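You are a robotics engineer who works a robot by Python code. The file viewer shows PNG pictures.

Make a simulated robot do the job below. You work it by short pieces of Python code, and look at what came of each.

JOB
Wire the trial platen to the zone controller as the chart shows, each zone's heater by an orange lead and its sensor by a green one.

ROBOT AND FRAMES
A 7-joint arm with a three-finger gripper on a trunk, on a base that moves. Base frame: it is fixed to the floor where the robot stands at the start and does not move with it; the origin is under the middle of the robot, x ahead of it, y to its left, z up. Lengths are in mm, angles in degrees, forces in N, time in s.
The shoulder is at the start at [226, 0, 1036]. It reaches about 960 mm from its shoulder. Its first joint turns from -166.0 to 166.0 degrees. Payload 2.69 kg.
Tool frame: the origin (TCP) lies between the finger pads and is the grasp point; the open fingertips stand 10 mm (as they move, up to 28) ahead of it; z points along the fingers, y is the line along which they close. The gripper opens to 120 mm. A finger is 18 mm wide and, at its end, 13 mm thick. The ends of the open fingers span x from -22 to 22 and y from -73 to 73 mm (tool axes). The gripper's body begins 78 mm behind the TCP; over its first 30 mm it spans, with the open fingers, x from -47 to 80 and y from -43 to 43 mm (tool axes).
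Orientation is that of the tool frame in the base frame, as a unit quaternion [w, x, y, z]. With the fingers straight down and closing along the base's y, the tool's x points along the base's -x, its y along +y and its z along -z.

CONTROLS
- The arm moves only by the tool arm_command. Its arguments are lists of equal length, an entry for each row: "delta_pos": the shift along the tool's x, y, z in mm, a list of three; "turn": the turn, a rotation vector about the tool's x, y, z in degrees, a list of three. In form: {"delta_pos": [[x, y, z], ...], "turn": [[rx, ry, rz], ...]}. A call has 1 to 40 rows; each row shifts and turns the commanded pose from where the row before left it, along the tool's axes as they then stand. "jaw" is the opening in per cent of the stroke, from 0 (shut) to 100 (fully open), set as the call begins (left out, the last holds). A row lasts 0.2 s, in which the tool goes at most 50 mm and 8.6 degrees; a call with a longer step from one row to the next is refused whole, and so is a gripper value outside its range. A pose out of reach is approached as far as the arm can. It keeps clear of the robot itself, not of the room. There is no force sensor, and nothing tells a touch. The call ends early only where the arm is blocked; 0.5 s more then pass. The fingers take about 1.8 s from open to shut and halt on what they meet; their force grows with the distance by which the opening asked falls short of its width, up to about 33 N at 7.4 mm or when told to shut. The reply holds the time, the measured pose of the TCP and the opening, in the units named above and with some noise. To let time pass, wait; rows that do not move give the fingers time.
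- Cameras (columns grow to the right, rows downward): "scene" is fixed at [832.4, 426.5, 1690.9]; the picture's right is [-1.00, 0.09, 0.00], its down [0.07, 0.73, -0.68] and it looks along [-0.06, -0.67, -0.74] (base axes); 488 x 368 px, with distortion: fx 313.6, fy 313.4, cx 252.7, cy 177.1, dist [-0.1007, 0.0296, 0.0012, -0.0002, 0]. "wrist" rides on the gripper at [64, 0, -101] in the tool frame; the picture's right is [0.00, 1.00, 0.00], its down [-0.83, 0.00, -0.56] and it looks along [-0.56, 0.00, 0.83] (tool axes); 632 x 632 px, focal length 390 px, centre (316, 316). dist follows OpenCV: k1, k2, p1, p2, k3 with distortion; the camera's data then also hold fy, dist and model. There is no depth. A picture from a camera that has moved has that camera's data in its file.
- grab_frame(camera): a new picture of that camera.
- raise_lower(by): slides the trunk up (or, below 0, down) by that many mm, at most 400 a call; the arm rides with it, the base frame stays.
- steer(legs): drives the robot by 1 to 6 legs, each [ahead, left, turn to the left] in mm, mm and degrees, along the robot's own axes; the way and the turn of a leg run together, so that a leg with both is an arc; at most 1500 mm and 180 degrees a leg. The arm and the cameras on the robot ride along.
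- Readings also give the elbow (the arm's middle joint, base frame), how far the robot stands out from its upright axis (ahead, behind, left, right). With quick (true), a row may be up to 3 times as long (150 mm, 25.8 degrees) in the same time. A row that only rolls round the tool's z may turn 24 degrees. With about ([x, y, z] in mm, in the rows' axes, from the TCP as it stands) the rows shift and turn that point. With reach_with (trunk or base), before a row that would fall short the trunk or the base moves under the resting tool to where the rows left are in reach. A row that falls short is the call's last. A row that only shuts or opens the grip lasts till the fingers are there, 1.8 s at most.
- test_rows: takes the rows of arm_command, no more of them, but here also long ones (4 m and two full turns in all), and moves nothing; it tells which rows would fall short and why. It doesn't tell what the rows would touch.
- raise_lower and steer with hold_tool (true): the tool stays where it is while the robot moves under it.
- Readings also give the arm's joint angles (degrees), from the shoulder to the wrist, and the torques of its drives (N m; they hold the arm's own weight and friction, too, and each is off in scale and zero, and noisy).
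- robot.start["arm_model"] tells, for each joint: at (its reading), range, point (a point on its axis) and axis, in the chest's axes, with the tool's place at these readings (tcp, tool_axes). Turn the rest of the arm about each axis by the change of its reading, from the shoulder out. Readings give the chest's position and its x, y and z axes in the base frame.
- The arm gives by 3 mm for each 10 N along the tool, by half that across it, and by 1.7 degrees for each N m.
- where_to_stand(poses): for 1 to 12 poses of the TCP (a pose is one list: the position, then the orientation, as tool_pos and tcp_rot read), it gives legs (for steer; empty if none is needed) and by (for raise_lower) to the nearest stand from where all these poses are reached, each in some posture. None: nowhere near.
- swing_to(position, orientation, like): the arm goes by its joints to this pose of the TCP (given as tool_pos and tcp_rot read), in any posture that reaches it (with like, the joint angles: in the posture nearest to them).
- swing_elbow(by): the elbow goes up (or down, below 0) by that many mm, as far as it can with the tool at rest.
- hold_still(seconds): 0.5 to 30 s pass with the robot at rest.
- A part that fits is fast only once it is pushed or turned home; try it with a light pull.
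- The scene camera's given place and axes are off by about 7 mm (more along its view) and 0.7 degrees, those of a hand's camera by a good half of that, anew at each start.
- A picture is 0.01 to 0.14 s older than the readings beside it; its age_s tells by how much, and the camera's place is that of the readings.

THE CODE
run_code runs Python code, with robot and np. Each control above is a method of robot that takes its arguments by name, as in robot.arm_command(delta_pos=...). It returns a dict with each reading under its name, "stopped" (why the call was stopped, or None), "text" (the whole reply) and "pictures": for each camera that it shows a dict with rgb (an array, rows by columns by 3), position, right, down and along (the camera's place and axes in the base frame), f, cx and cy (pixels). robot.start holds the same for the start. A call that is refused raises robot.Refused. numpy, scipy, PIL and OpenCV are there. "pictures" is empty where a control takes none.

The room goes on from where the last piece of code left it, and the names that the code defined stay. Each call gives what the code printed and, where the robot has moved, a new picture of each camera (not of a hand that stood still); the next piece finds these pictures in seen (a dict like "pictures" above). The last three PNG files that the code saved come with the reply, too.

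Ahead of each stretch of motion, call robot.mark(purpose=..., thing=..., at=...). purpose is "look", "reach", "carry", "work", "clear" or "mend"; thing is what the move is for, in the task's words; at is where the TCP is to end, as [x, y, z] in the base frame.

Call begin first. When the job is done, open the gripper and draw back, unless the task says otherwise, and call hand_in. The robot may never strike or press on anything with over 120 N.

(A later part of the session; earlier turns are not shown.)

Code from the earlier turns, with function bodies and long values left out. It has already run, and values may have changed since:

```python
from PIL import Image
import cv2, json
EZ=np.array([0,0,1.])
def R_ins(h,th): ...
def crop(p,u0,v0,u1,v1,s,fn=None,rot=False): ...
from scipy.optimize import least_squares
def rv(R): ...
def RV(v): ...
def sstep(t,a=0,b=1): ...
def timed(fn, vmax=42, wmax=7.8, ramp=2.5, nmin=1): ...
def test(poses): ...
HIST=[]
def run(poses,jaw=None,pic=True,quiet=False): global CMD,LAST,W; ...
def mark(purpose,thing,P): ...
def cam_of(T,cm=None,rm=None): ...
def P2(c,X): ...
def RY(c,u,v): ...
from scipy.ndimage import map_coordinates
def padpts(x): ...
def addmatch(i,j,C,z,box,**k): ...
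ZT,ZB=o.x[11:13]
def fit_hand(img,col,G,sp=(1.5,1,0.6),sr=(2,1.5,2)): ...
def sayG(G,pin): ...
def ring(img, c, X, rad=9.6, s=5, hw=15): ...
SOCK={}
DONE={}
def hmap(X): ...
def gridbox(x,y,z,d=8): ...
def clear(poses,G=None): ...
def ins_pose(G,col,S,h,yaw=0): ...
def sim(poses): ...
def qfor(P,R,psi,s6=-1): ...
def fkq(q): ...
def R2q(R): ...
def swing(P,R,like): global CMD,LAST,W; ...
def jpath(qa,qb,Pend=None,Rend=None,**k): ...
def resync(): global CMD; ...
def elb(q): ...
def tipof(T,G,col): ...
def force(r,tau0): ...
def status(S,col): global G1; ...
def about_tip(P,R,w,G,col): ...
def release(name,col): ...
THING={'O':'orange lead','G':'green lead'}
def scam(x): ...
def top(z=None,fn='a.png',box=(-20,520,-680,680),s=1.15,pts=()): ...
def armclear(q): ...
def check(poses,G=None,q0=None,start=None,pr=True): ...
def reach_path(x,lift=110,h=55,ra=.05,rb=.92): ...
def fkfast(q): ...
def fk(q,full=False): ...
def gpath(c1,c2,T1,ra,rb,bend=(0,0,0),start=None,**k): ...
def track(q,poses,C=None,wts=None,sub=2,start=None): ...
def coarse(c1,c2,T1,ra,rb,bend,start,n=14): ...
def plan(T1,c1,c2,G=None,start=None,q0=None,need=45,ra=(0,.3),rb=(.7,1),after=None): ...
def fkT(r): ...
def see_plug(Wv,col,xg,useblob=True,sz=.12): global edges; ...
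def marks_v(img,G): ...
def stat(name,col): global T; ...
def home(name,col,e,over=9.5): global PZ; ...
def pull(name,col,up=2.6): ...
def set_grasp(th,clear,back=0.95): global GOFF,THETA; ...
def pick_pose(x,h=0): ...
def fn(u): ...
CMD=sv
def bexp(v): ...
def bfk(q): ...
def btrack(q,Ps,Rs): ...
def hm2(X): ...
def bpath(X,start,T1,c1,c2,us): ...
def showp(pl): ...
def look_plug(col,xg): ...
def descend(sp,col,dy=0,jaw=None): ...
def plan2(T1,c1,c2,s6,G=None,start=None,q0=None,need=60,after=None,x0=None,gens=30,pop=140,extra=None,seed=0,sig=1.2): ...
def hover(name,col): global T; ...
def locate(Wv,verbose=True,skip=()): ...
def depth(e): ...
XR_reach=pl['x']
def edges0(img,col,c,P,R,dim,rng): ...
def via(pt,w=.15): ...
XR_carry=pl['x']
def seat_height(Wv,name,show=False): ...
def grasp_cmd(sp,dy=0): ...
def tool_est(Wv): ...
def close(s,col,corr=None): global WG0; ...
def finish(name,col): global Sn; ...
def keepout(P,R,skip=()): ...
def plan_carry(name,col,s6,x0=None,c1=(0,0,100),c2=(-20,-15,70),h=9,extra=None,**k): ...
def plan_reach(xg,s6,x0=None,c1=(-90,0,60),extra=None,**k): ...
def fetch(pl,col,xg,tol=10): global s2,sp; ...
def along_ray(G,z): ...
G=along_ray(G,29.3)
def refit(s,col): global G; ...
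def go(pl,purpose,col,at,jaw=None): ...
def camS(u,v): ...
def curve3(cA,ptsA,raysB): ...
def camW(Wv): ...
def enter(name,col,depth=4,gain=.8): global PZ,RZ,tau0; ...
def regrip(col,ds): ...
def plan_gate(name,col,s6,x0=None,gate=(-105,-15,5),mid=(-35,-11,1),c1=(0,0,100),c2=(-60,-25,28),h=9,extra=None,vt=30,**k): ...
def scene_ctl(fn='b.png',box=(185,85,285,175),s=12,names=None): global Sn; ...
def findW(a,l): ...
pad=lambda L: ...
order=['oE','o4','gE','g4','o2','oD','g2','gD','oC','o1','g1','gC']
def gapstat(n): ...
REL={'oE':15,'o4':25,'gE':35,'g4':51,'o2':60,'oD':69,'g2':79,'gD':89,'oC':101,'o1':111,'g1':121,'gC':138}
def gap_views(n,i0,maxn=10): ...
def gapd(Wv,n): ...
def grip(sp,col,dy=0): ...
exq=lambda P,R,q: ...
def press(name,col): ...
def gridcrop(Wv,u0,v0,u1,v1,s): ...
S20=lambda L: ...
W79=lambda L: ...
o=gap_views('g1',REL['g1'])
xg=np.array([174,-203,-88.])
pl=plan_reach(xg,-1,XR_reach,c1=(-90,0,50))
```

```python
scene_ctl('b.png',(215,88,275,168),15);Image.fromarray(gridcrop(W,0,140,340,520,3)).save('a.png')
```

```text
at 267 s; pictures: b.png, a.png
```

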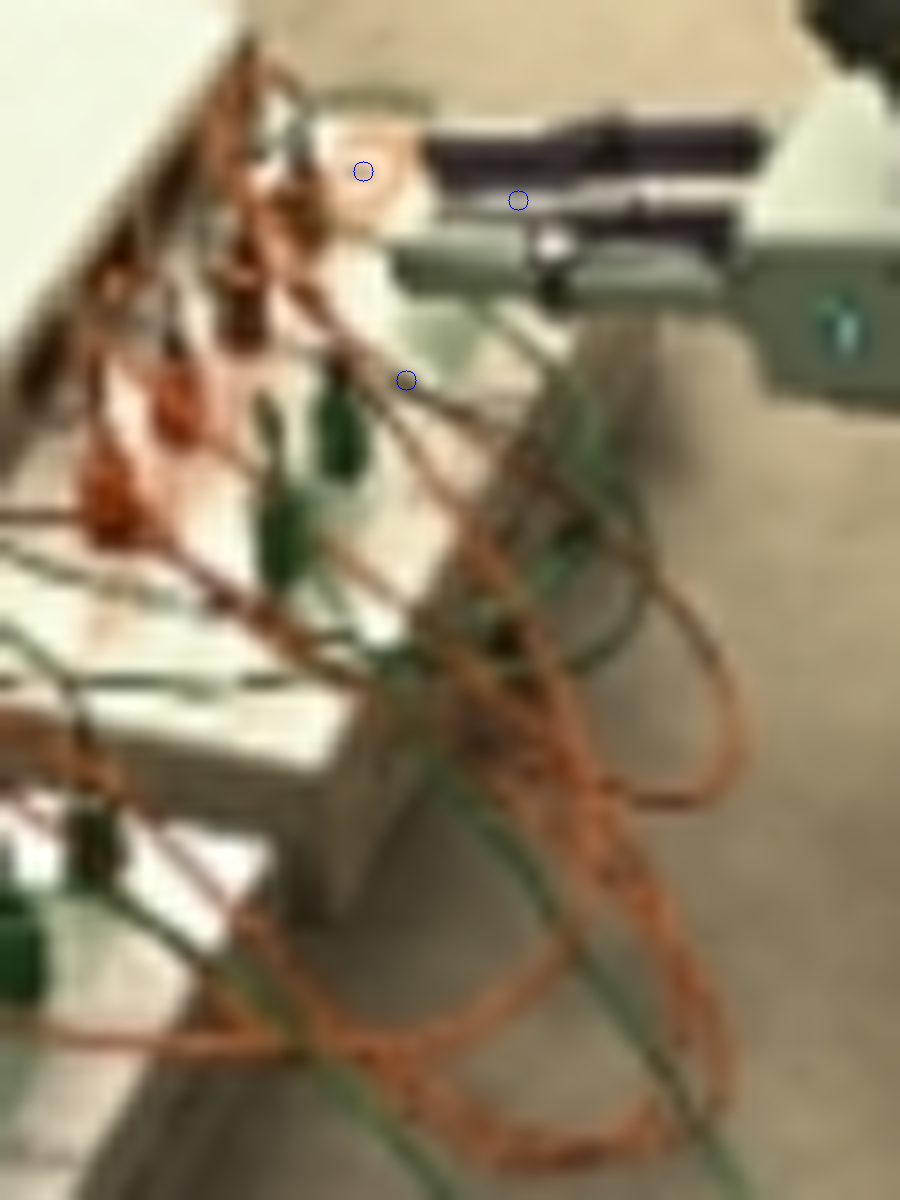

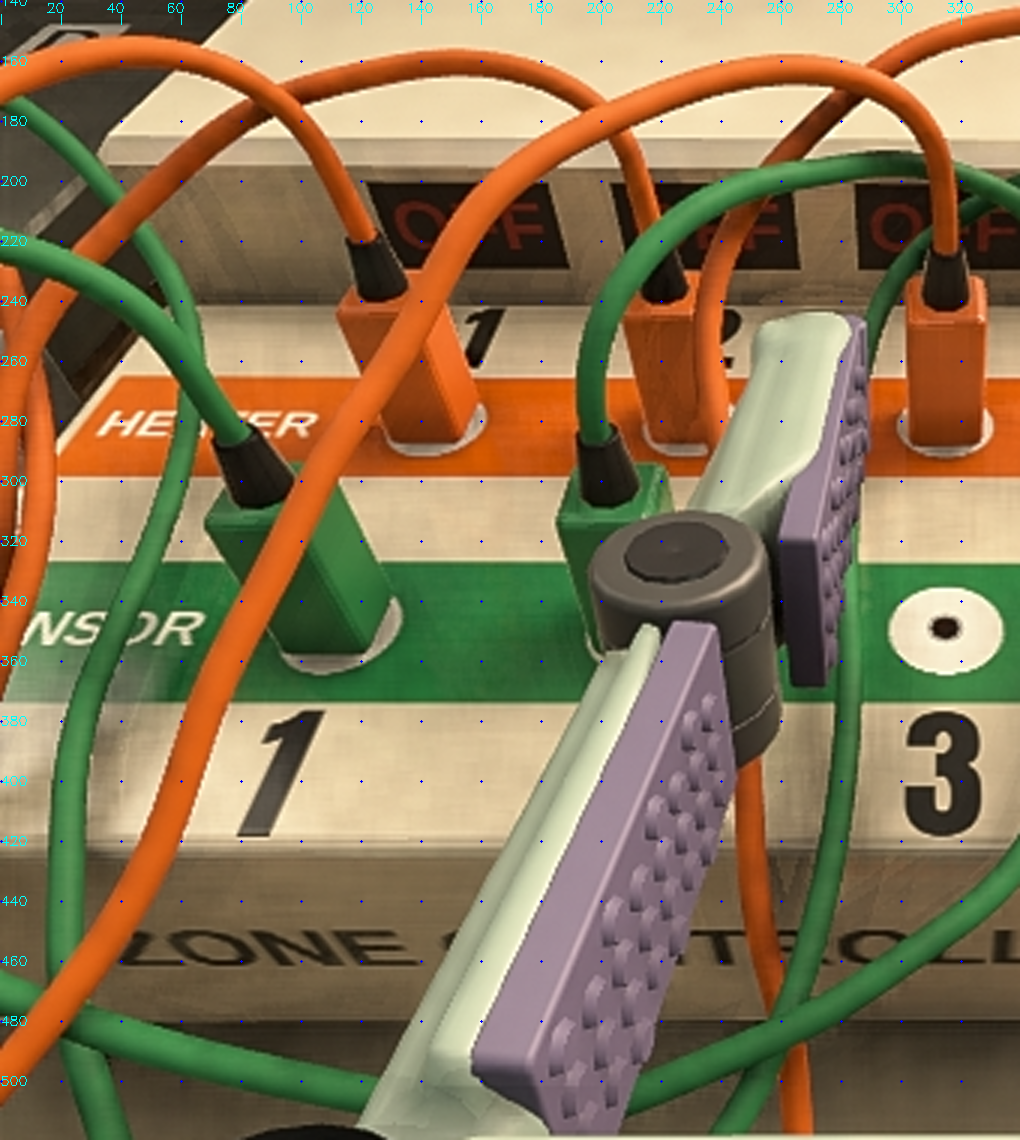

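```python
cA=camW(W);S15=lambda L:[camS(215+u/15-.5,88+v/15-.5) for u,v in L]
print(curve3(cA,[(314,200),(298,172),(265,163),(230,169),(195,184),(165,205),(143,240),(120,275),(98,315),(75,360),(55,410),(35,450),(5,495)],S15([(240,250),(235,170),(215,120),(225,180),(260,240),(310,310),(380,400),(470,530),(540,650),(590,780),(600,870),(560,970)])).round())
print(curve3(cA,[(75,275),(55,250),(30,232),(3,221)],S15([(280,490),(275,440),(262,400),(255,440),(280,520),(320,590),(400,690)])).round())
# sub-pixel check of the gap: fit plug outline and ring together
def fit_seat(Wv,n,col):
    sv=dict(DONE);DONE.pop(n);T_,ob=locate(Wv,False,skip=(n,));DONE.update(sv);return cam_of(T_)
ims=[]
for i in (151,152,156):
    c=fit_seat(HIST[i][2],'g1','G');S=SOCK['g1'];u,v=P2(c,S+[0,0,12])[0].astype(int);s=7;u0,v0=max(u-45,0),v-50
    im=crop(HIST[i][2],u0,v0,u0+90,v0+100,s).copy();pt=lambda X:tuple(((P2(c,X)[0]-[u0,v0]+.5)*s).round().astype(int).tolist())
    for an in np.radians(np.arange(0,360,12)): cv2.circle(im,pt(S+9.1*np.array([np.cos(an),np.sin(an),0])),1,(0,0,255),-1)
    for z in(.3,29.7):
        for t in np.linspace(-5.5,5.5,6):
            cv2.circle(im,pt(S+[-6.8,t,z]),1,(255,0,255),-1);cv2.circle(im,pt(S+[t,-6.8,z]),1,(255,0,255),-1)
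    ims.append(im)
Image.fromarray(np.hstack(ims)).save('a.png')
```

```text
[[ 437. -173.   51.    0.]
 [ 434. -166.   67.    0.]
 [ 428. -153.   73.    0.]
 [ 421. -139.   74.    0.]
 [ 416. -126.   70.    0.]
 [ 399. -118.   70.    0.]
 [ 387. -111.   63.    0.]
 [ 376. -105.   56.    0.]
 [ 364.  -98.   48.    0.]
 [ 351.  -92.   39.    0.]
 [ 339.  -86.   28.    0.]
 [ 329.  -80.   19.    0.]
 [ 317.  -71.   10.    0.]]
[[388. -79.  45.   0.]
 [389. -76.  57.   0.]
 [388. -71.  65.   0.]
 [386. -66.  70.   1.]]
at 267 s; pictures: a.png
```

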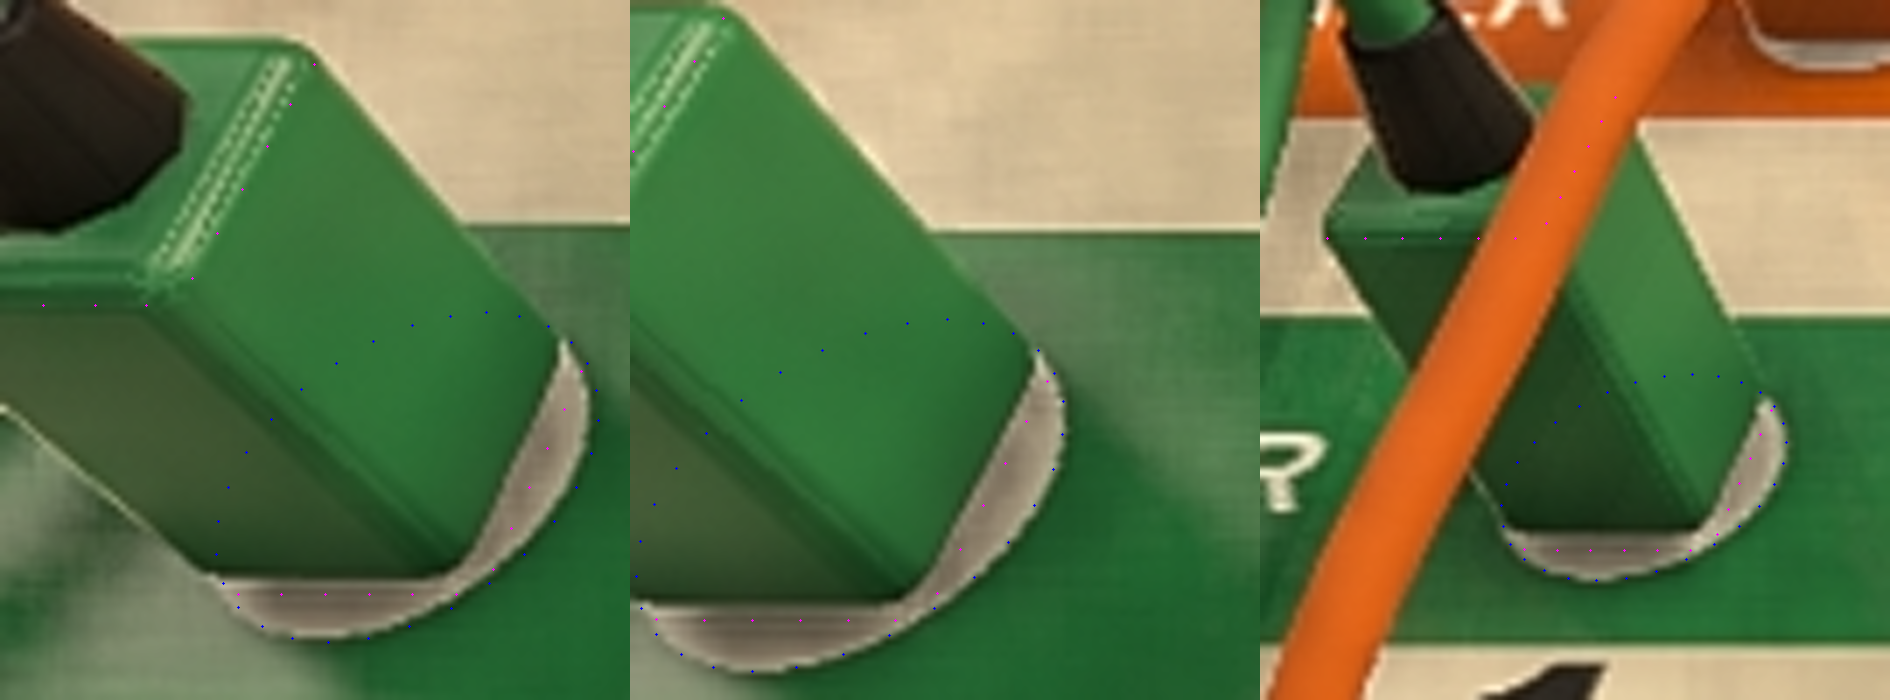

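```python
from scipy.interpolate import make_interp_spline,BSpline
def bsp(ctrl,R,start=None,**k):
    P0,R0=start or CMD;C=np.array([P0]+list(ctrl),float);n=len(C);d=min(3,n-1);kn=np.r_[[0]*d,np.linspace(0,1,n-d+1),[1]*d];B=BSpline(kn,C,d);w=rv(R0.T@R)
    return timed(lambda u:(B(u),R0@RV(w*sstep(u,0,.7))),**k)
Rr=R_ins([1,0,0],12);cor=lambda a,l,z:np.array([a,l,ZB+z])-Rr@[-22,0,28.3]+[1.2,-.5,-1.0]
S=SOCK['g1'];print(S)
pa=bsp([cor(345,-175,52),cor(332,-135,66),cor(345,-80,68),cor(376,-78,64),cor(374,-78,22),cor(S[0]+.5,S[1],5.8)],Rr,vmax=28,ramp=1.8)
qs,ac,mg=check(pa);print([tuple((p[0]+p[1]@[-22,0,28.3]-[0,0,ZB]).round().astype(int).tolist()) for p in pa]);print(test(pa))
```

```text
[388.11 -77.8  878.68]
rows 10 hand [35, 45, 85, 105, 101, 65, 53, 1, -31, -37] arm 60 margin 9 minq6 71 maxstep 5 end [-52. 106. 112. 129.  -3. -71.  66.] elbz 1121
[(376, -175, 35), (358, -171, 45), (343, -156, 57), (339, -132, 63), (341, -107, 66), (353, -86, 66), (371, -79, 54), (377, -79, 29), (386, -78, 10), (390, -78, 5)]
every row is in reach
at 267 s; pictures: scene, wrist
```

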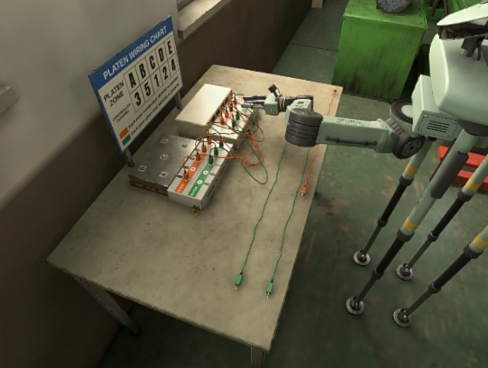

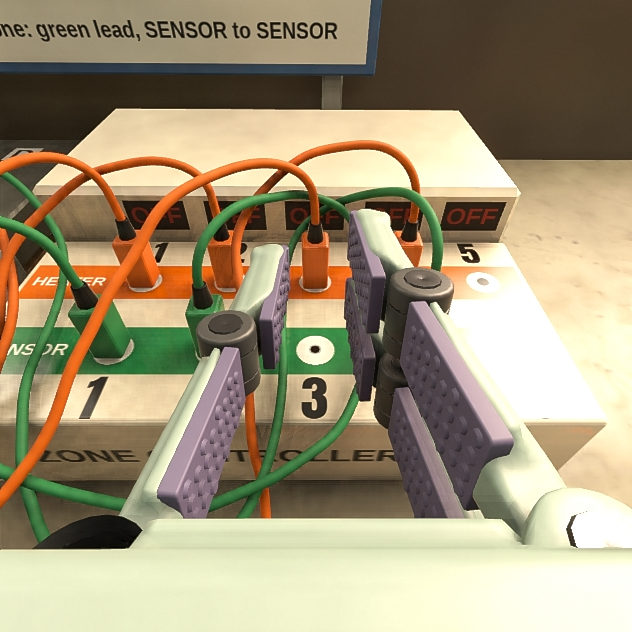

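```python
mark('mend',THING['G'],pa[-1][0]);run(pa,jaw=22)
T,ob=locate(W);print('corner',T[0]+T[1]@[-22,0,28.3]-SOCK['g1'],'gap',np.round(seat_height(W,'g1')[:2],2))
crop(W,238,195,398,395,5,'a.png');
```

```text
t 269.4 stop None w 25.9 cmd [366.71 -78.3  910.89] q [-54.6, 99.1, 107.2, 129.7, -2.7, -71.5, 73.6] chestz 1035.4
   pos [-2.76  0.96  3.31] [-0.03 -0.04 -0.05] | fk [-1.4   0.61  4.18] [-0.13 -0.06 -0.11] | cam [-1.83  0.9   5.68] [-0.33  0.09 -0.08]
  locate [0. 0. 0. 0. 0. 0.] [] maxres None
corner [-1.92  0.86  7.88] gap [ 0.34 -0.34]
at 269 s; pictures: scene, wrist, a.png
```

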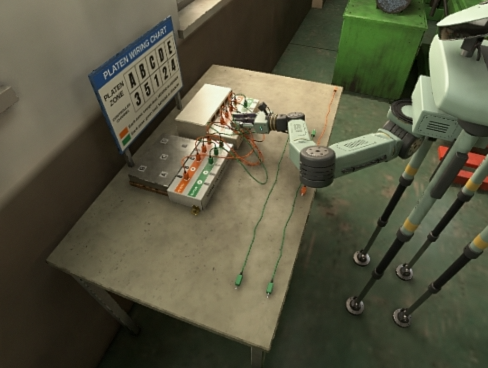

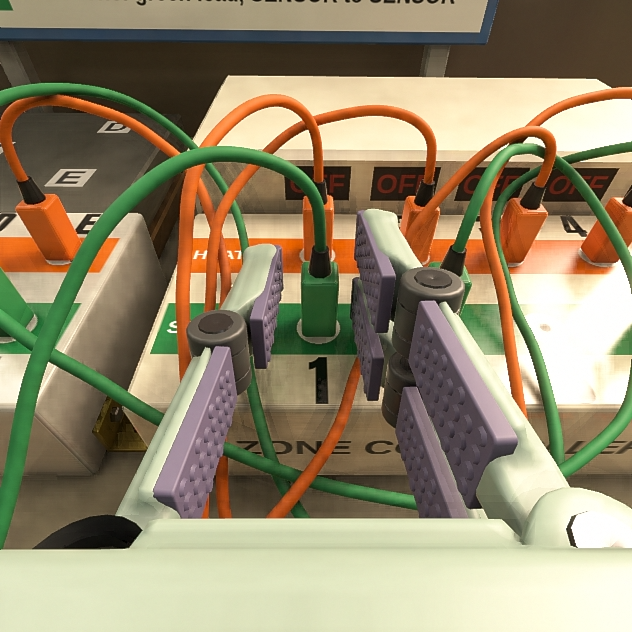

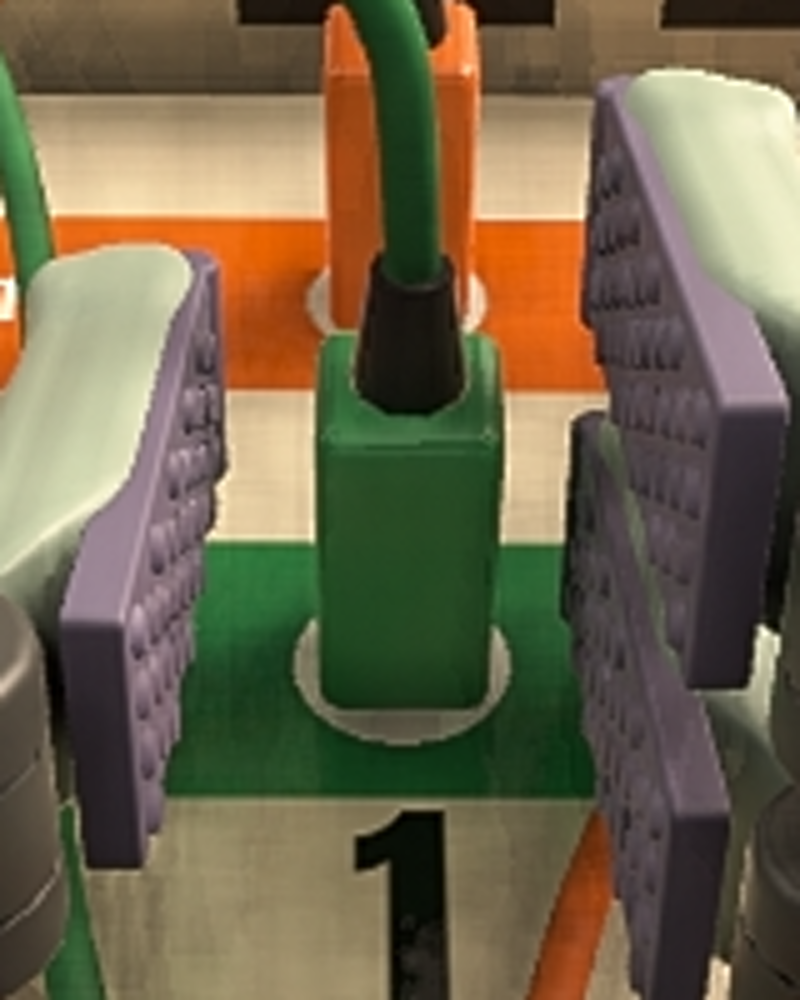

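```python
Pg=CMD[0]+[1.5,-.7,-2.2];RZ=Rr;mark('mend',THING['G'],Pg-[0,0,1])
run([(Pg,RZ)],quiet=True,pic=False);run([(Pg,RZ)],jaw=0,quiet=True);tau0=np.array(LAST['joint torques']);WG0=W
i0=gapstat('g1')
run([about_tip(Pg+[0,0,-10.5*u],RZ,[0,1.4*u,0],G,'G') for u in (.33,.66,1)],quiet=True);i1=gapstat('g1')
Image.fromarray(np.hstack([i0,i1])).save('a.png')
```

```text
corner [ 0.16 -0.75  4.46] gap [-0.05 -0.65] diff 0.60 F [-0. -0. -0.] w 14.2
corner [ 0.97 -0.48  3.53] gap [ 0.04 -0.02] diff 0.06 F [-3.36  0.78 19.17] w 14.2
at 272 s; pictures: scene, wrist, a.png
```

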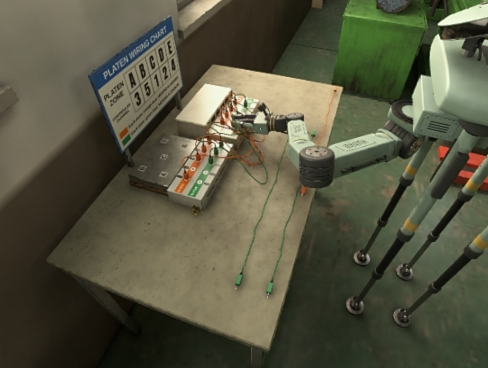

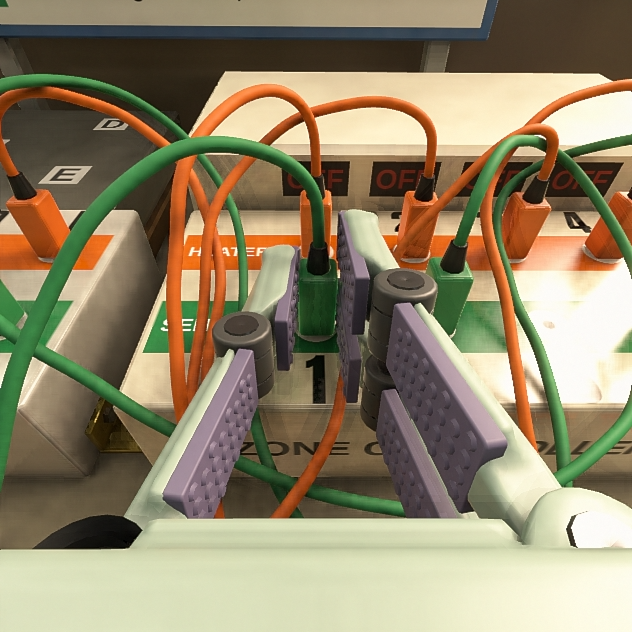

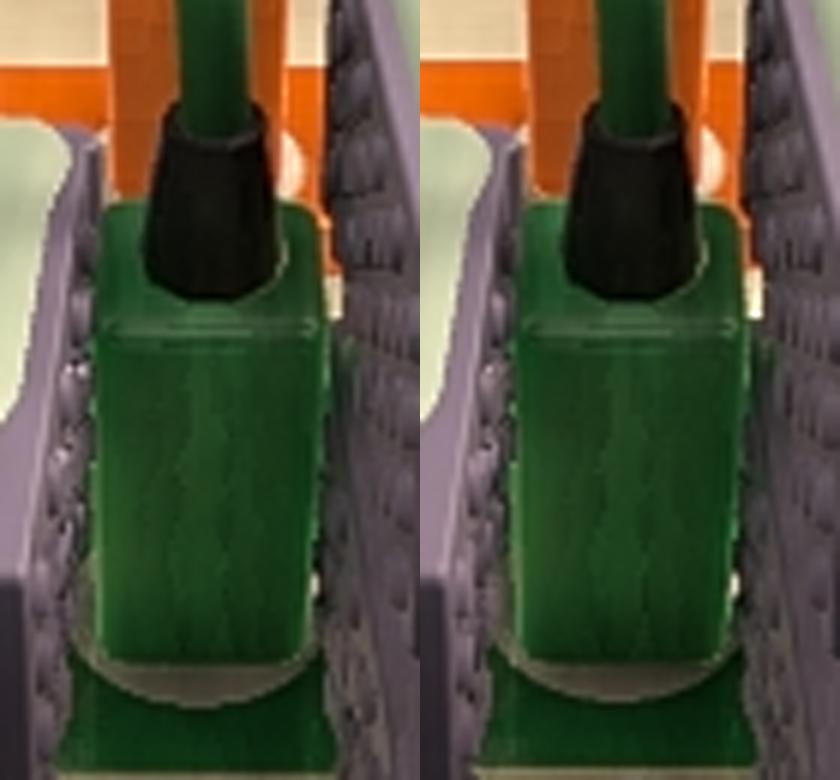

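```python
P_=Pg+[0,0,1.6];mark('work',THING['G'],P_)
run([((CMD[0]+P_)/2,RZ),(P_,RZ)],quiet=True);i2=gapstat('g1')
if gapd(W,'g1')<.5:
    release('g1','G');o=seat_height(W,'g1');print('after',np.round(o[:2],2));Image.fromarray(o[2]).save('a.png');REL['g1']=len(HIST)-1
    pl=plan_reach(xg,-1,XR_reach,c1=(-90,0,50));showp(pl);print(pl['ok']);Sn=top(fn='c.png')
```

```text
corner [ 0.22 -0.54  4.64] gap [0.31 0.21] diff 0.10 F [ 1.95  0.4  -8.8 ] w 14.2
t 275.8 stop None w 21.3 cmd [313.21 -79.   938.29] q [-58.6, 101.5, 103.9, 139.8, -5.6, -77.2, 74.2] chestz 1037.6
   pos [-1.45  1.39  0.61] [-0.03  0.03  0.13] | fk [-1.14  0.57  1.67] [-0.1  -0.02 -0.12] | cam [-3.16  0.67  1.81] [-0.24  0.07 -0.02]
after [0.78 0.2 ]
cost 19.5 [-1.5 -0.8  2.2  0.8 -0.8 -1.6  1.1 -0.6  1.2  0.1 -0.1 -0.2 -0.3]
rows 18 hand [95, 99, 99, 97, 96, 95, 94, 94, 93, 93, 93, 92, 91, 88, 83, 75, 61, 52] arm 94 margin 5 minq6 78 maxstep 12 end [ -44.   91.   76.  120. -101.  -90.   11.] elbz 1055
robust [(1, 4, 71), (1, 4, 94), (1, 4, 94)] nv [ 0.16  0.65  0.28 -0.   -0.09  0.06 -0.68]
[[ -59  102  103  141   -7  -78   74  305  -79  943    0  -13]
 [ -59  102   98  142  -16  -79   74  295  -80  948    1  -17]
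 [ -60  103   93  142  -28  -79   74  289  -81  951    2  -23]
 [ -59  103   88  140  -39  -80   74  286  -82  953    3  -30]
 [ -58  102   84  137  -49  -81   74  283  -85  953    3  -36]
 [ -57  102   81  134  -58  -82   73  281  -87  953    4  -43]
 [ -55  101   78  130  -66  -84   72  278  -91  953    4  -49]
 [ -54  100   77  126  -73  -86   70  275  -95  953    3  -56]
 [ -52  100   76  122  -78  -89   67  271 -101  951    2  -61]
 [ -50   99   75  120  -83  -91   62  265 -109  950    0  -66]
 [ -48   99   74  118  -87  -93   56  256 -119  948   -3  -70]
 [ -47   98   74  117  -90  -94   48  245 -131  945   -7  -74]
 [ -45   97   74  117  -93  -94   40  232 -143  942  -15  -77]
 [ -45   97   73  117  -96  -94   32  219 -155  939  -30  -79]
 [ -44   95   73  117  -99  -94   24  204 -166  934  -52  -80]
 [ -44   94   73  117 -102  -92   16  189 -178  926  -76  -79]
 [ -44   92   75  119 -102  -91   11  175 -187  912  -88  -78]
 [ -44   91   76  120 -101  -90   11  173 -188  903  -88  -78]]
True
at 276 s; pictures: scene, wrist, a.png, c.png
```

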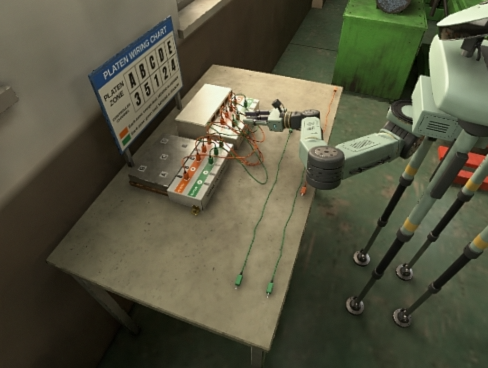

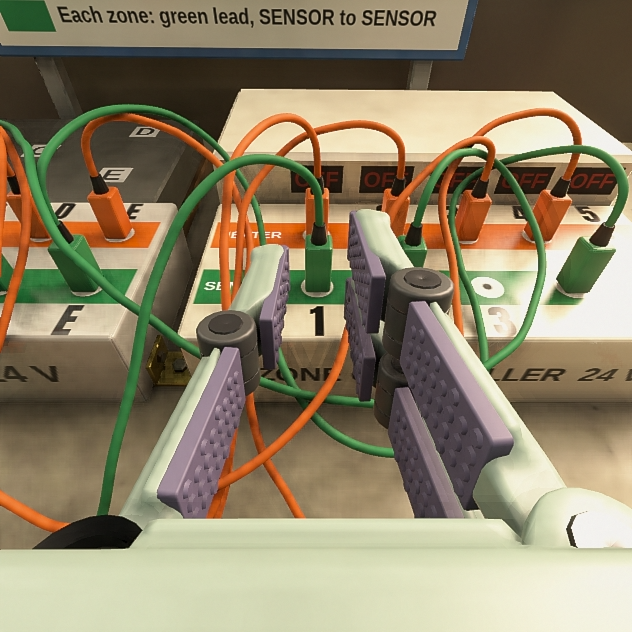

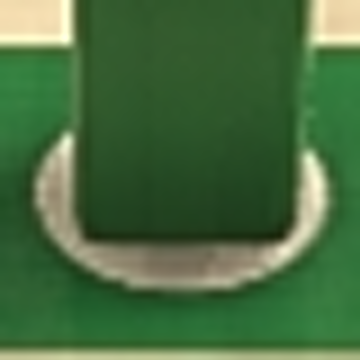

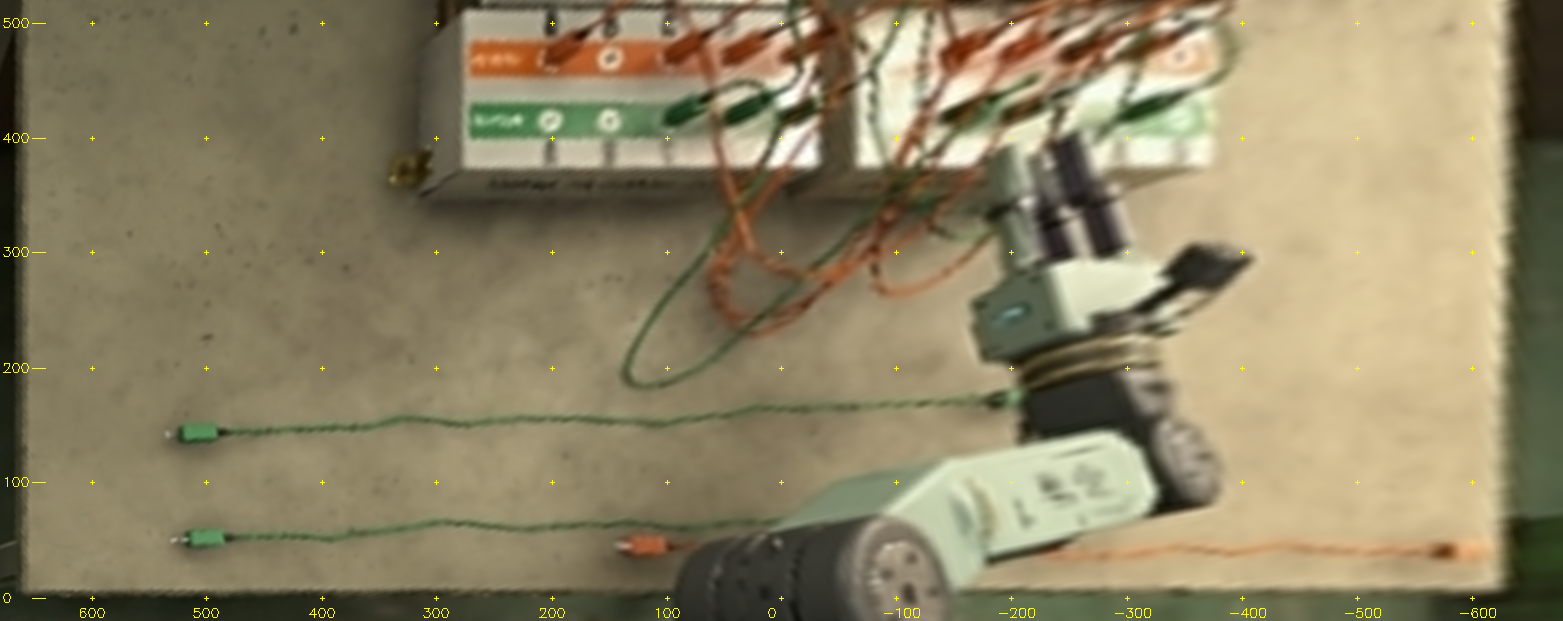

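```python
def fine_gap(Wv,n,i=None,show=False,rc=1.5):
    sv=dict(DONE)
    if i is not None: DONE.clear();DONE.update({k:sv[k] for k in sv if REL0.get(k,1e9)<=i+4})
    try: T_,ob=locate(Wv,False,skip=(n,))
    finally: DONE.clear();DONE.update(sv)
    c=cam_of(T_);S=SOCK[n];Y=Wv['rgb'].astype(np.float32)[...,2]*.6+Wv['rgb'].astype(np.float32)[...,1]*.4 if n[0]=='o' else Wv['rgb'].astype(np.float32)[...,0]*.7+Wv['rgb'].astype(np.float32)[...,2]*.3
    sd=np.sign(c[0][1]-S[1]);t=np.arange(-3.2,3.21,.1)
    def edge(uv,nr,sg):
        pr=map_coordinates(Y,[uv[1]+t*nr[1],uv[0]+t*nr[0]],order=1);g=(pr[10:]-pr[:-10])*sg;tt=t[5:-5];j=g.argmax()
        if g[j]<25 or j in(0,len(g)-1): return None
        w=np.clip(g-.5*g[j],0,None)*(abs(tt-tt[j])<1.3);return w@tt/w.sum()
    du=np.zeros(2);dz=.3
    for it in range(3):
        A=[];b=[];kind=[];pts=[]
        for an in np.radians(np.arange(0,360,6)):
            r_=np.array([np.cos(an),np.sin(an),0]);X=S+9.1*r_;v=c[0]-X;k=[(X+v*s_/v[2]-S) for s_ in np.linspace(0,30,31)]
            if any(max(abs(q[0]),abs(q[1]))<8.2 and q[2]>dz-.3 for q in k): continue
            uv=P2(c,X)[0];tg=P2(c,X+.1*np.cross(EZ,r_))[0]-uv;nr=np.array([tg[1],-tg[0]]);nr/=np.linalg.norm(nr);nr*=np.sign(nr@(P2(c,X+r_)[0]-uv));e=edge(uv+du,nr,-1)
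            if e is not None: A.append([*nr,0]);b.append(e+du@nr);kind.append(0);pts.append(uv+du+e*nr)
        for kk,(o_,al) in enumerate(((np.array([-1.,0,0]),np.array([0,1.,0])),(np.array([0,sd,0]),np.array([1.,0,0])))):
            if kk==1 and abs(c[0][1]-S[1])<40: continue
            for s_ in np.linspace(-3.6,3.6,13):
                Cc=S+o_*(7-rc)+al*s_+[0,0,rc];v=c[0]-Cc;v-=al*(v@al);v/=np.linalg.norm(v);m=np.cross(al,v);m*=np.sign(-m[2]);X=Cc+rc*m
                uv=P2(c,X)[0];tg=P2(c,X+al)[0]-uv;nr=np.array([tg[1],-tg[0]]);nr/=np.linalg.norm(nr);J=P2(c,X+EZ)[0]-uv;nr*=-np.sign(nr@J);e=edge(uv+du+J*dz,nr,1)
                if e is not None: A.append([*nr,J@nr]);b.append(e+(du+J*dz)@nr);kind.append(1+kk);pts.append(uv+du+J*dz+e*nr)
        A=np.array(A);b=np.array(b);kind=np.array(kind)
        if (kind==0).sum()<10 or (kind>0).sum()<8: return None
        f=lambda x:np.r_[A@x-b,x[:2]/8];o=least_squares(f,[*du,dz],loss='soft_l1',f_scale=.25);du,dz=o.x[:2],o.x[2]
    res=A@o.x-b;each=[float(np.median((b[kind==k]-A[kind==k,:2]@du)/A[kind==k,2])) if (kind==k).sum()>5 else np.nan for k in(1,2)]
    u,v=P2(c,S)[0].astype(int);im=crop(Wv,u-30,v-30,u+30,v+30,4).copy() if 30<u<602 else np.zeros((240,240,3),np.uint8)
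    for p_ in pts: cv2.circle(im,(int((p_[0]-u+30.5)*4),int((p_[1]-v+30.5)*4)),0,(0,0,255),-1)
    return dz,each,np.bincount(kind,minlength=3),float(np.sqrt(np.mean(res[kind==0]**2))),im
REL0=dict(REL,g1=121,gC=131,g4=44)
def survey(n,i0,i1=None):
    out=[]
    for i in range(i0,i1 or len(HIST)):
        h=HIST[i]
        if h[2] is None or h[1][1][2,2]<-.4: continue
        c=cam_of(tool_est(h[2]));u,v=P2(c,SOCK[n])[0]
        if not(30<u<602 and 30<v<490): continue
        o=fine_gap(h[2],n,i)
        if o and o[3]<.33 and o[2][0]>=14: out.append((i,round(o[0],2),np.round(o[1],2).tolist()))
    return out
for n in order: 
    o=survey(n,REL0[n]);print(n,'side med %.2f'%np.nanmedian([x[2][1] for x in o]+[np.nan]),'front med %.2f'%np.nanmedian([x[2][0] for x in o]+[np.nan]),[(x[0],*x[2]) for x in o][:16])
```

```text
oE side med 0.55 front med 0.56 [(15, 0.77, nan), (79, 0.36, 0.55), (86, 0.7, 0.64), (87, 0.56, 0.53), (96, 0.68, 0.56), (97, 0.58, 0.66), (101, 0.5, 0.43), (111, 0.79, 0.75), (116, 0.38, 0.63), (117, 0.3, 0.57), (118, 0.68, 0.64), (119, 0.4, 0.55), (121, 0.76, 0.78), (126, 0.46, 0.51), (127, 0.56, 0.49), (128, 0.61, 0.5)]
o4 side med 0.53 front med 0.49 [(25, 0.37, nan), (55, 0.62, 0.67), (56, 0.43, 0.47), (57, 0.29, 0.47), (58, 0.58, 0.59), (60, 0.57, 0.59), (74, 0.53, 0.52), (75, 0.33, 0.52), (76, 0.57, 0.59), (77, 0.35, 0.49), (79, 0.26, 0.48), (111, 0.68, 0.65), (116, 0.49, 0.51), (117, 0.57, 0.61), (118, 0.41, 0.52), (119, 0.47, 0.64)]
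gE side med 0.57 front med 0.52 [(35, 0.28, nan), (96, 0.45, 0.45), (101, 0.49, 0.46), (116, nan, 0.61), (121, 0.52, 0.58), (131, 0.75, 0.62), (134, 0.46, nan), (136, 0.72, nan), (138, 0.56, 0.56), (163, 0.57, nan)]
g4 side med 0.76 front med 0.77 [(44, 1.12, nan), (45, 1.07, nan), (51, 0.65, nan), (55, 0.75, 0.77), (60, 0.77, 0.84), (74, 0.76, 0.84), (75, 0.72, 0.76), (76, 0.66, 0.68), (77, 0.79, 0.76), (79, 0.78, 0.72), (163, 0.89, 0.72)]
o2 side med 0.52 front med 0.53 [(60, 0.55, nan), (118, 0.51, 0.65), (119, 0.34, 0.52), (153, 0.51, -0.65), (160, 0.72, nan), (161, 0.72, nan)]
oD side med 0.61 front med 0.44 [(69, 0.46, nan), (121, 0.47, nan), (128, 0.42, 0.67), (129, 0.37, 0.6), (134, 0.53, 0.79), (135, 0.37, 0.57), (136, 0.44, 0.61)]
code145:45: RuntimeWarning: All-NaN slice encountered
  o=survey(n,REL0[n]);print(n,'side med %.2f'%np.nanmedian([x[2][1] for x in o]+[np.nan]),'front med %.2f'%np.nanmedian([x[2][0] for x in o]+[np.nan]),[(x[0],*x[2]) for x in o][:16])
g2 side med nan front med 0.74 [(79, 0.74, nan)]
gD side med nan front med 0.85 [(89, 0.85, nan)]
oC side med 0.59 front med 0.69 [(101, 0.58, nan), (142, 0.65, 0.55), (143, 0.69, 0.59), (144, 0.86, 0.6), (145, 0.69, 0.57), (147, 0.79, 0.66)]
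o1 side med 0.53 front med 0.65 [(111, 0.62, nan), (151, 0.8, 0.62), (152, 0.67, 0.51), (153, 0.77, 0.56), (154, 0.58, 0.53), (156, 0.44, 0.5)]
g1 side med 0.86 front med 1.02 [(121, 1.02, nan), (151, 0.83, 0.83), (156, 1.1, 0.9), (157, 1.0, nan), (163, 1.08, nan)]
gC side med 0.49 front med 0.43 [(131, 1.92, nan), (138, 0.41, nan), (142, 0.43, 0.48), (143, 0.39, 0.49), (147, 0.61, 0.59)]
at 276 s; pictures: none, as the robot has not moved
```

```python
ok=fetch(pl,'G',xg);print(ok);scene_ctl('b.png',(220,88,275,148),20)
```

```text
t 279.7 stop None w 21.3 cmd [ 173.49 -188.41  902.63] q [-44.4, 92.5, 75.6, 119.9, -101.8, -89.3, 11.2] chestz 1033.9
   pos [-0.92  1.44  0.97] [-0.12 -0.2  -0.19] | fk [-1.36  0.11  3.78] [-0.08 -0.06 -0.22] | cam [-1.82  0.78  3.28] [-0.06 -0.14  0.04]
  dq [-0.  1.  0.  0. -1.  1.  0.]
  plug at [ 173.18 -201.92  -88.05] free dz [-0.9, -3.1] n 111 rms [0.2, 0.4] in tool [ 2.73  0.46 80.48] yaw 0.1
t 280.9 stop None w 21.3 cmd [ 174.08 -188.12  850.95] q [-45.2, 89.3, 82.2, 121.4, -95.7, -85.3, 11.3] chestz 1035.9
   pos [-0.94  0.86  1.05] [ 0.   -0.15  0.1 ] | fk [0.34 0.4  1.95] [-0.01 -0.24  0.13] | cam [-1.07  1.42  1.83] [ 0.   -0.1   0.32]
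  plug at [ 172.61 -202.01  -87.97] free dz [-0.4, -0.7] n 123 rms [0.22, 0.57] in tool [-8.76 -1.61 29.45] yaw -0.2
  off [-0.2  -1.61 -0.54] [-0.23, 12.75, -9.99, -0.09, 0.04, 0.62, -0.06] [-613.0, 0.0]
  width 14.3 dx [ 0.55  0.05  0.09  0.49 -0.    0.  ] sd 0.25
  plug [-9.32  0.05 29.47] pitch 11.91 yaw 0.00 roll -0.49 tip [-37.69   0.05  35.46]
  back 2.8
True
at 282 s; pictures: scene, wrist, a.png, b.png
```

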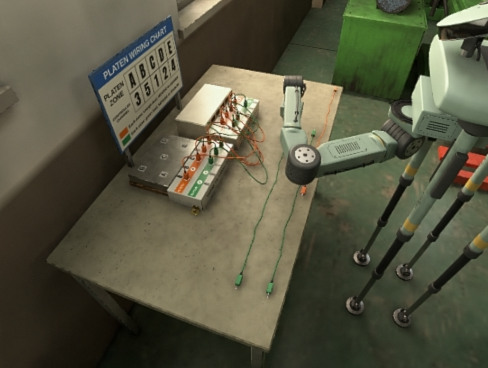

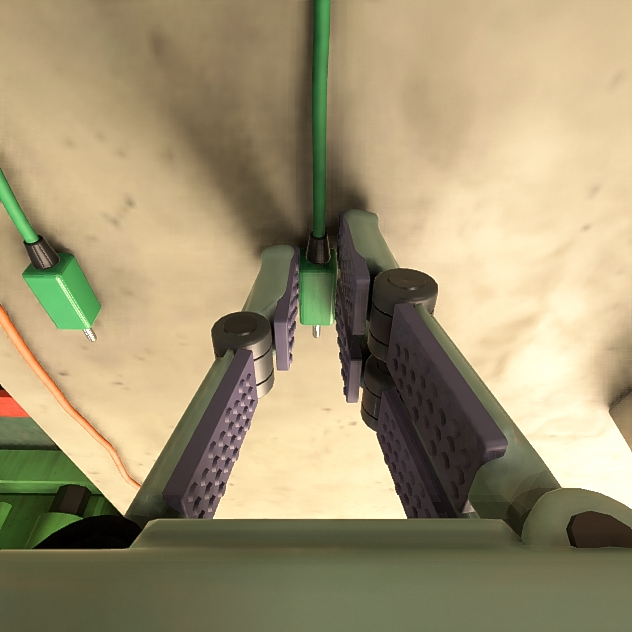

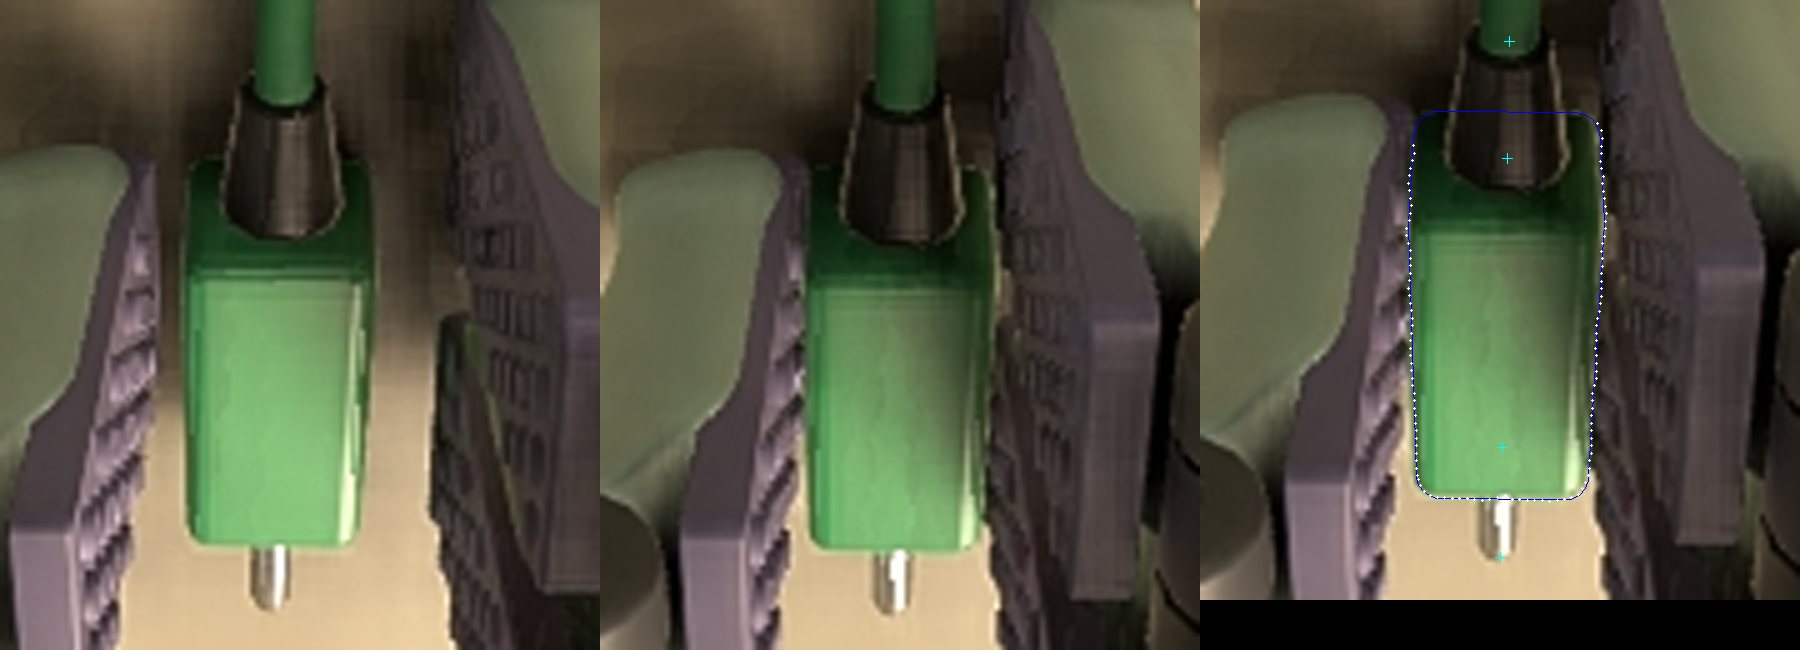

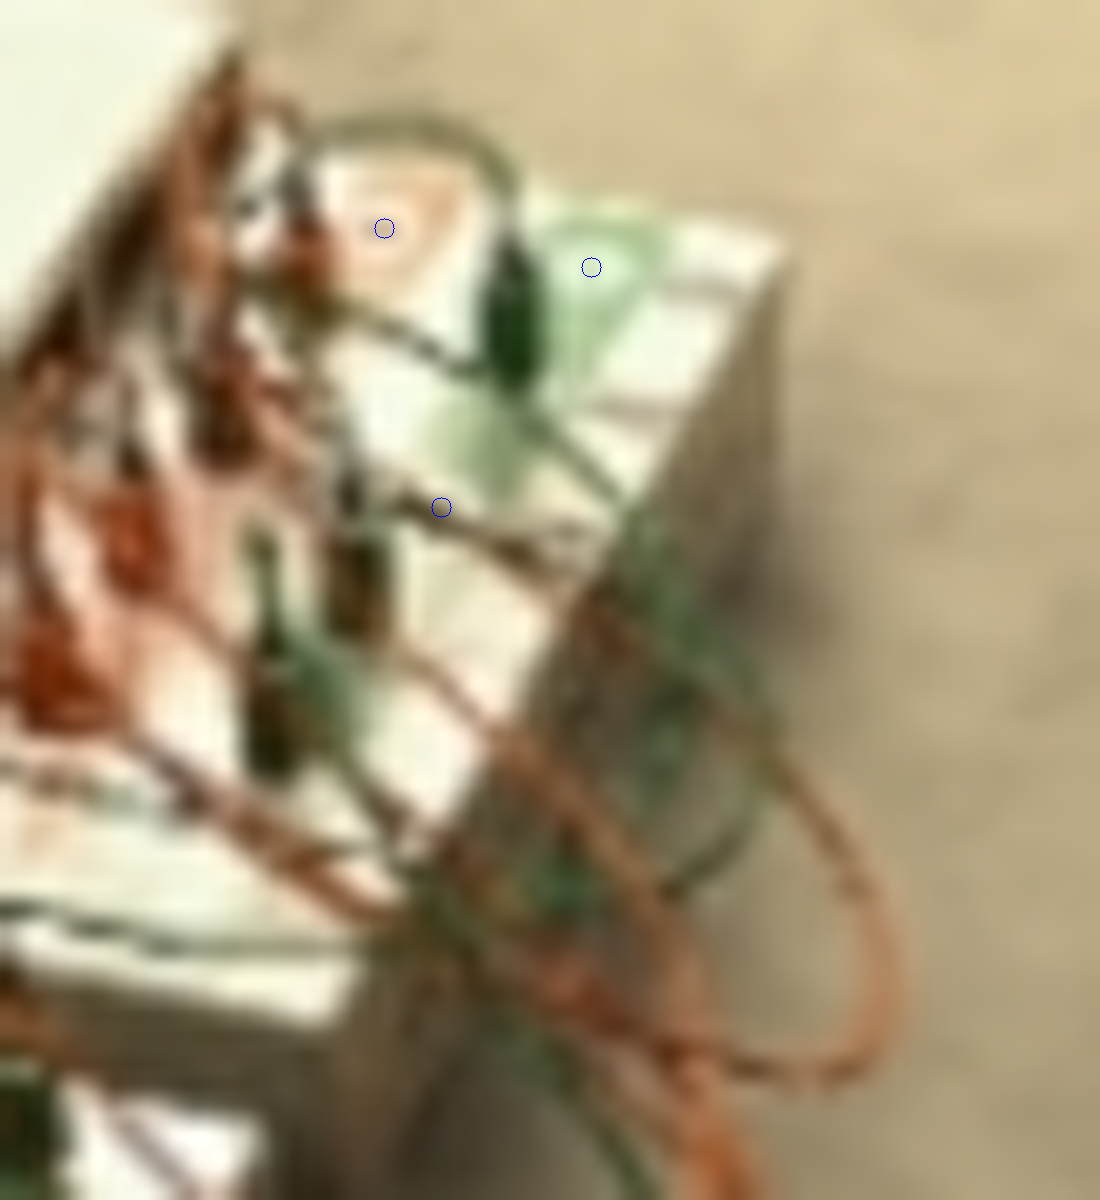

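```python
Wg=HIST[163][2];cA=camW(Wg);Image.fromarray(gridcrop(Wg,410,120,632,400,4)).save('a.png')
print('g2\n',curve3(cA,[(480,149),(505,160),(526,185),(539,220),(543,255),(538,295),(524,332),(500,357)],S20([(240,290),(290,300),(360,320),(470,370),(540,430),(630,510),(690,600),(690,700),(660,770)])).round())
print('g4\n',curve3(cA,[(458,200),(458,230),(466,265),(475,300),(482,335),(485,365)],S20([(240,210),(235,280),(290,380),(350,460),(430,505),(540,550),(620,590),(740,690),(775,780)])).round())
Wg2=HIST[156][2];cB=camW(Wg2)
for uv in [(284,340),(283,380),(280,420),(357,395),(345,412),(330,430)]:
    o,d=RY(cB,*uv);print(uv,[((o+d*(ZB+z-o[2])/d[2])[:2]).round().tolist() for z in (2,10,20,30)])
```

```text
g2
 [[ 426. -160.   59.    3.]
 [ 433. -178.   49.    5.]
 [ 445. -203.   29.    4.]
 [ 434. -215.   15.    0.]
 [ 393. -199.   19.    0.]
 [ 370. -191.   11.    0.]
 [ 347. -176.    8.    0.]
 [ 332. -160.    7.    0.]]
g4
 [[ 411. -152.   41.    0.]
 [ 404. -154.   27.    0.]
 [ 390. -158.   14.    0.]
 [ 370. -160.    7.    0.]
 [ 350. -159.    2.    0.]
 [ 337. -158.   -4.    0.]]
(284, 340) [[392.0, -159.0], [385.0, -160.0], [377.0, -161.0], [368.0, -162.0]]
(283, 380) [[369.0, -160.0], [363.0, -160.0], [356.0, -161.0], [349.0, -162.0]]
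(280, 420) [[349.0, -160.0], [345.0, -160.0], [339.0, -161.0], [334.0, -162.0]]
(357, 395) [[361.0, -192.0], [356.0, -191.0], [350.0, -189.0], [343.0, -188.0]]
(345, 412) [[353.0, -186.0], [348.0, -185.0], [342.0, -184.0], [336.0, -183.0]]
(330, 430) [[345.0, -180.0], [341.0, -179.0], [335.0, -179.0], [330.0, -178.0]]
at 282 s; pictures: a.png
```

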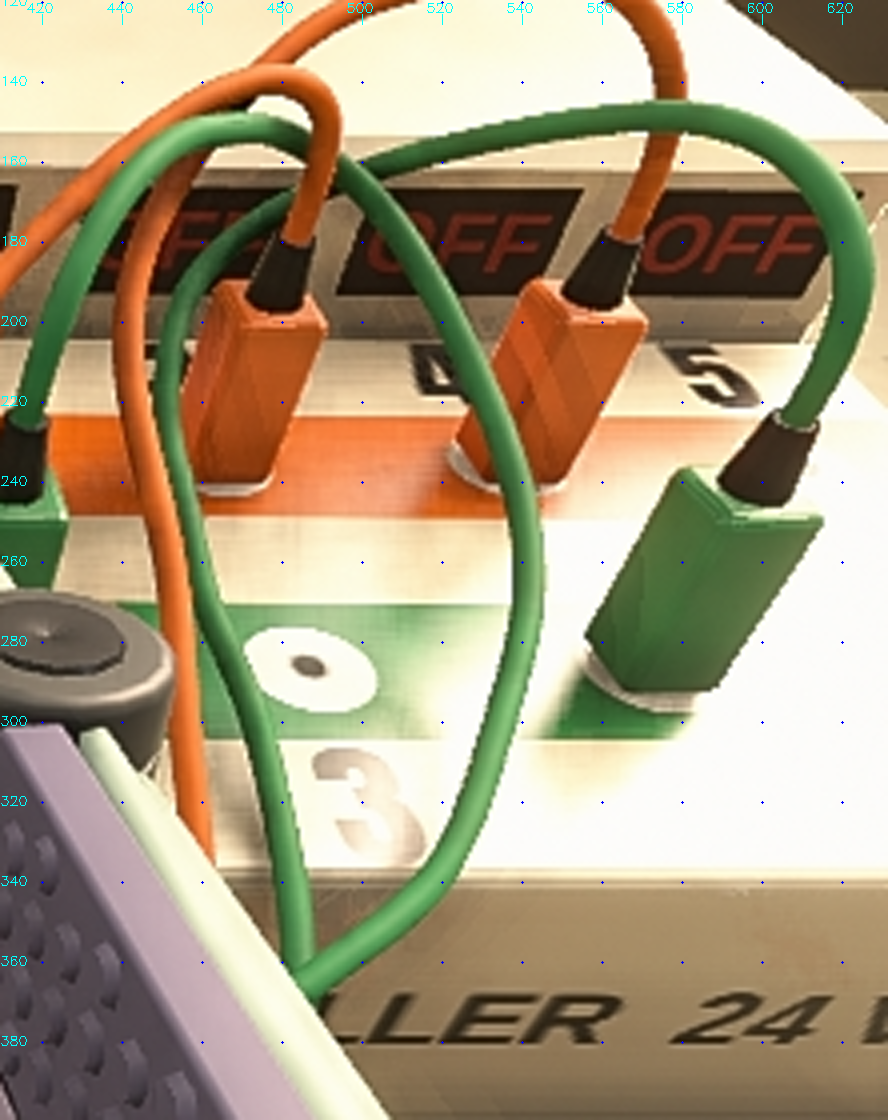

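```python
pl=plan_carry('g3','G',-1,x0=XR_carry,c2=(-75,-3,36),need=38);showp(pl);print(pl['ok'])
```

```text
cost 18.8 [-0.9 -0.8  1.5  0.6  0.2 -1.3  1.1  0.2 -0.3 -0.6 -0.3  0.6 -0.3]
rows 18 hand [8, 27, 41, 50, 57, 64, 70, 76, 80, 83, 84, 85, 80, 57, 34, 20, 13, 9] arm 81 margin 13 minq6 80 maxstep 10 end [-36. 109. 110. 126. -13. -81.  64.] elbz 1143
robust [(1, 15, 80), (1, 15, 80), (1, 9, 80)] nv [-0.08  0.61  0.35 -0.   -0.35  0.61  0.06]
keepout 27
[[ -45   90   81  121  -97  -86   12  175 -188  860  -88  -78]
 [ -44   93   79  120  -97  -88   15  182 -186  881  -75  -80]
 [ -42   95   78  120  -96  -90   20  193 -183  897  -47  -81]
 [ -41   98   78  119  -94  -91   26  204 -180  908  -21  -80]
 [ -41  100   78  120  -91  -92   32  215 -178  917   -6  -76]
 [ -41  101   79  120  -88  -92   38  227 -175  925    1  -72]
 [ -41  103   79  120  -84  -91   44  239 -173  932    4  -68]
 [ -41  104   80  121  -81  -90   50  251 -171  939    5  -63]
 [ -41  105   81  122  -76  -88   55  264 -169  944    5  -58]
 [ -42  106   82  124  -71  -86   60  277 -168  949    4  -53]
 [ -43  107   84  125  -65  -83   63  289 -168  952    3  -48]
 [ -43  108   87  127  -57  -81   65  299 -168  953    2  -41]
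 [ -43  109   90  129  -49  -80   65  308 -169  953    2  -35]
 [ -42  110   94  130  -40  -80   65  317 -170  952    2  -29]
 [ -40  111  100  131  -30  -81   64  326 -172  950    1  -22]
 [ -38  111  105  131  -20  -82   64  336 -173  945    0  -15]
 [ -36  110  110  128  -14  -82   64  354 -175  936    0  -12]
 [ -36  109  110  126  -13  -81   64  363 -175  932    0  -12]]
True
at 282 s; pictures: none, as the robot has not moved
```

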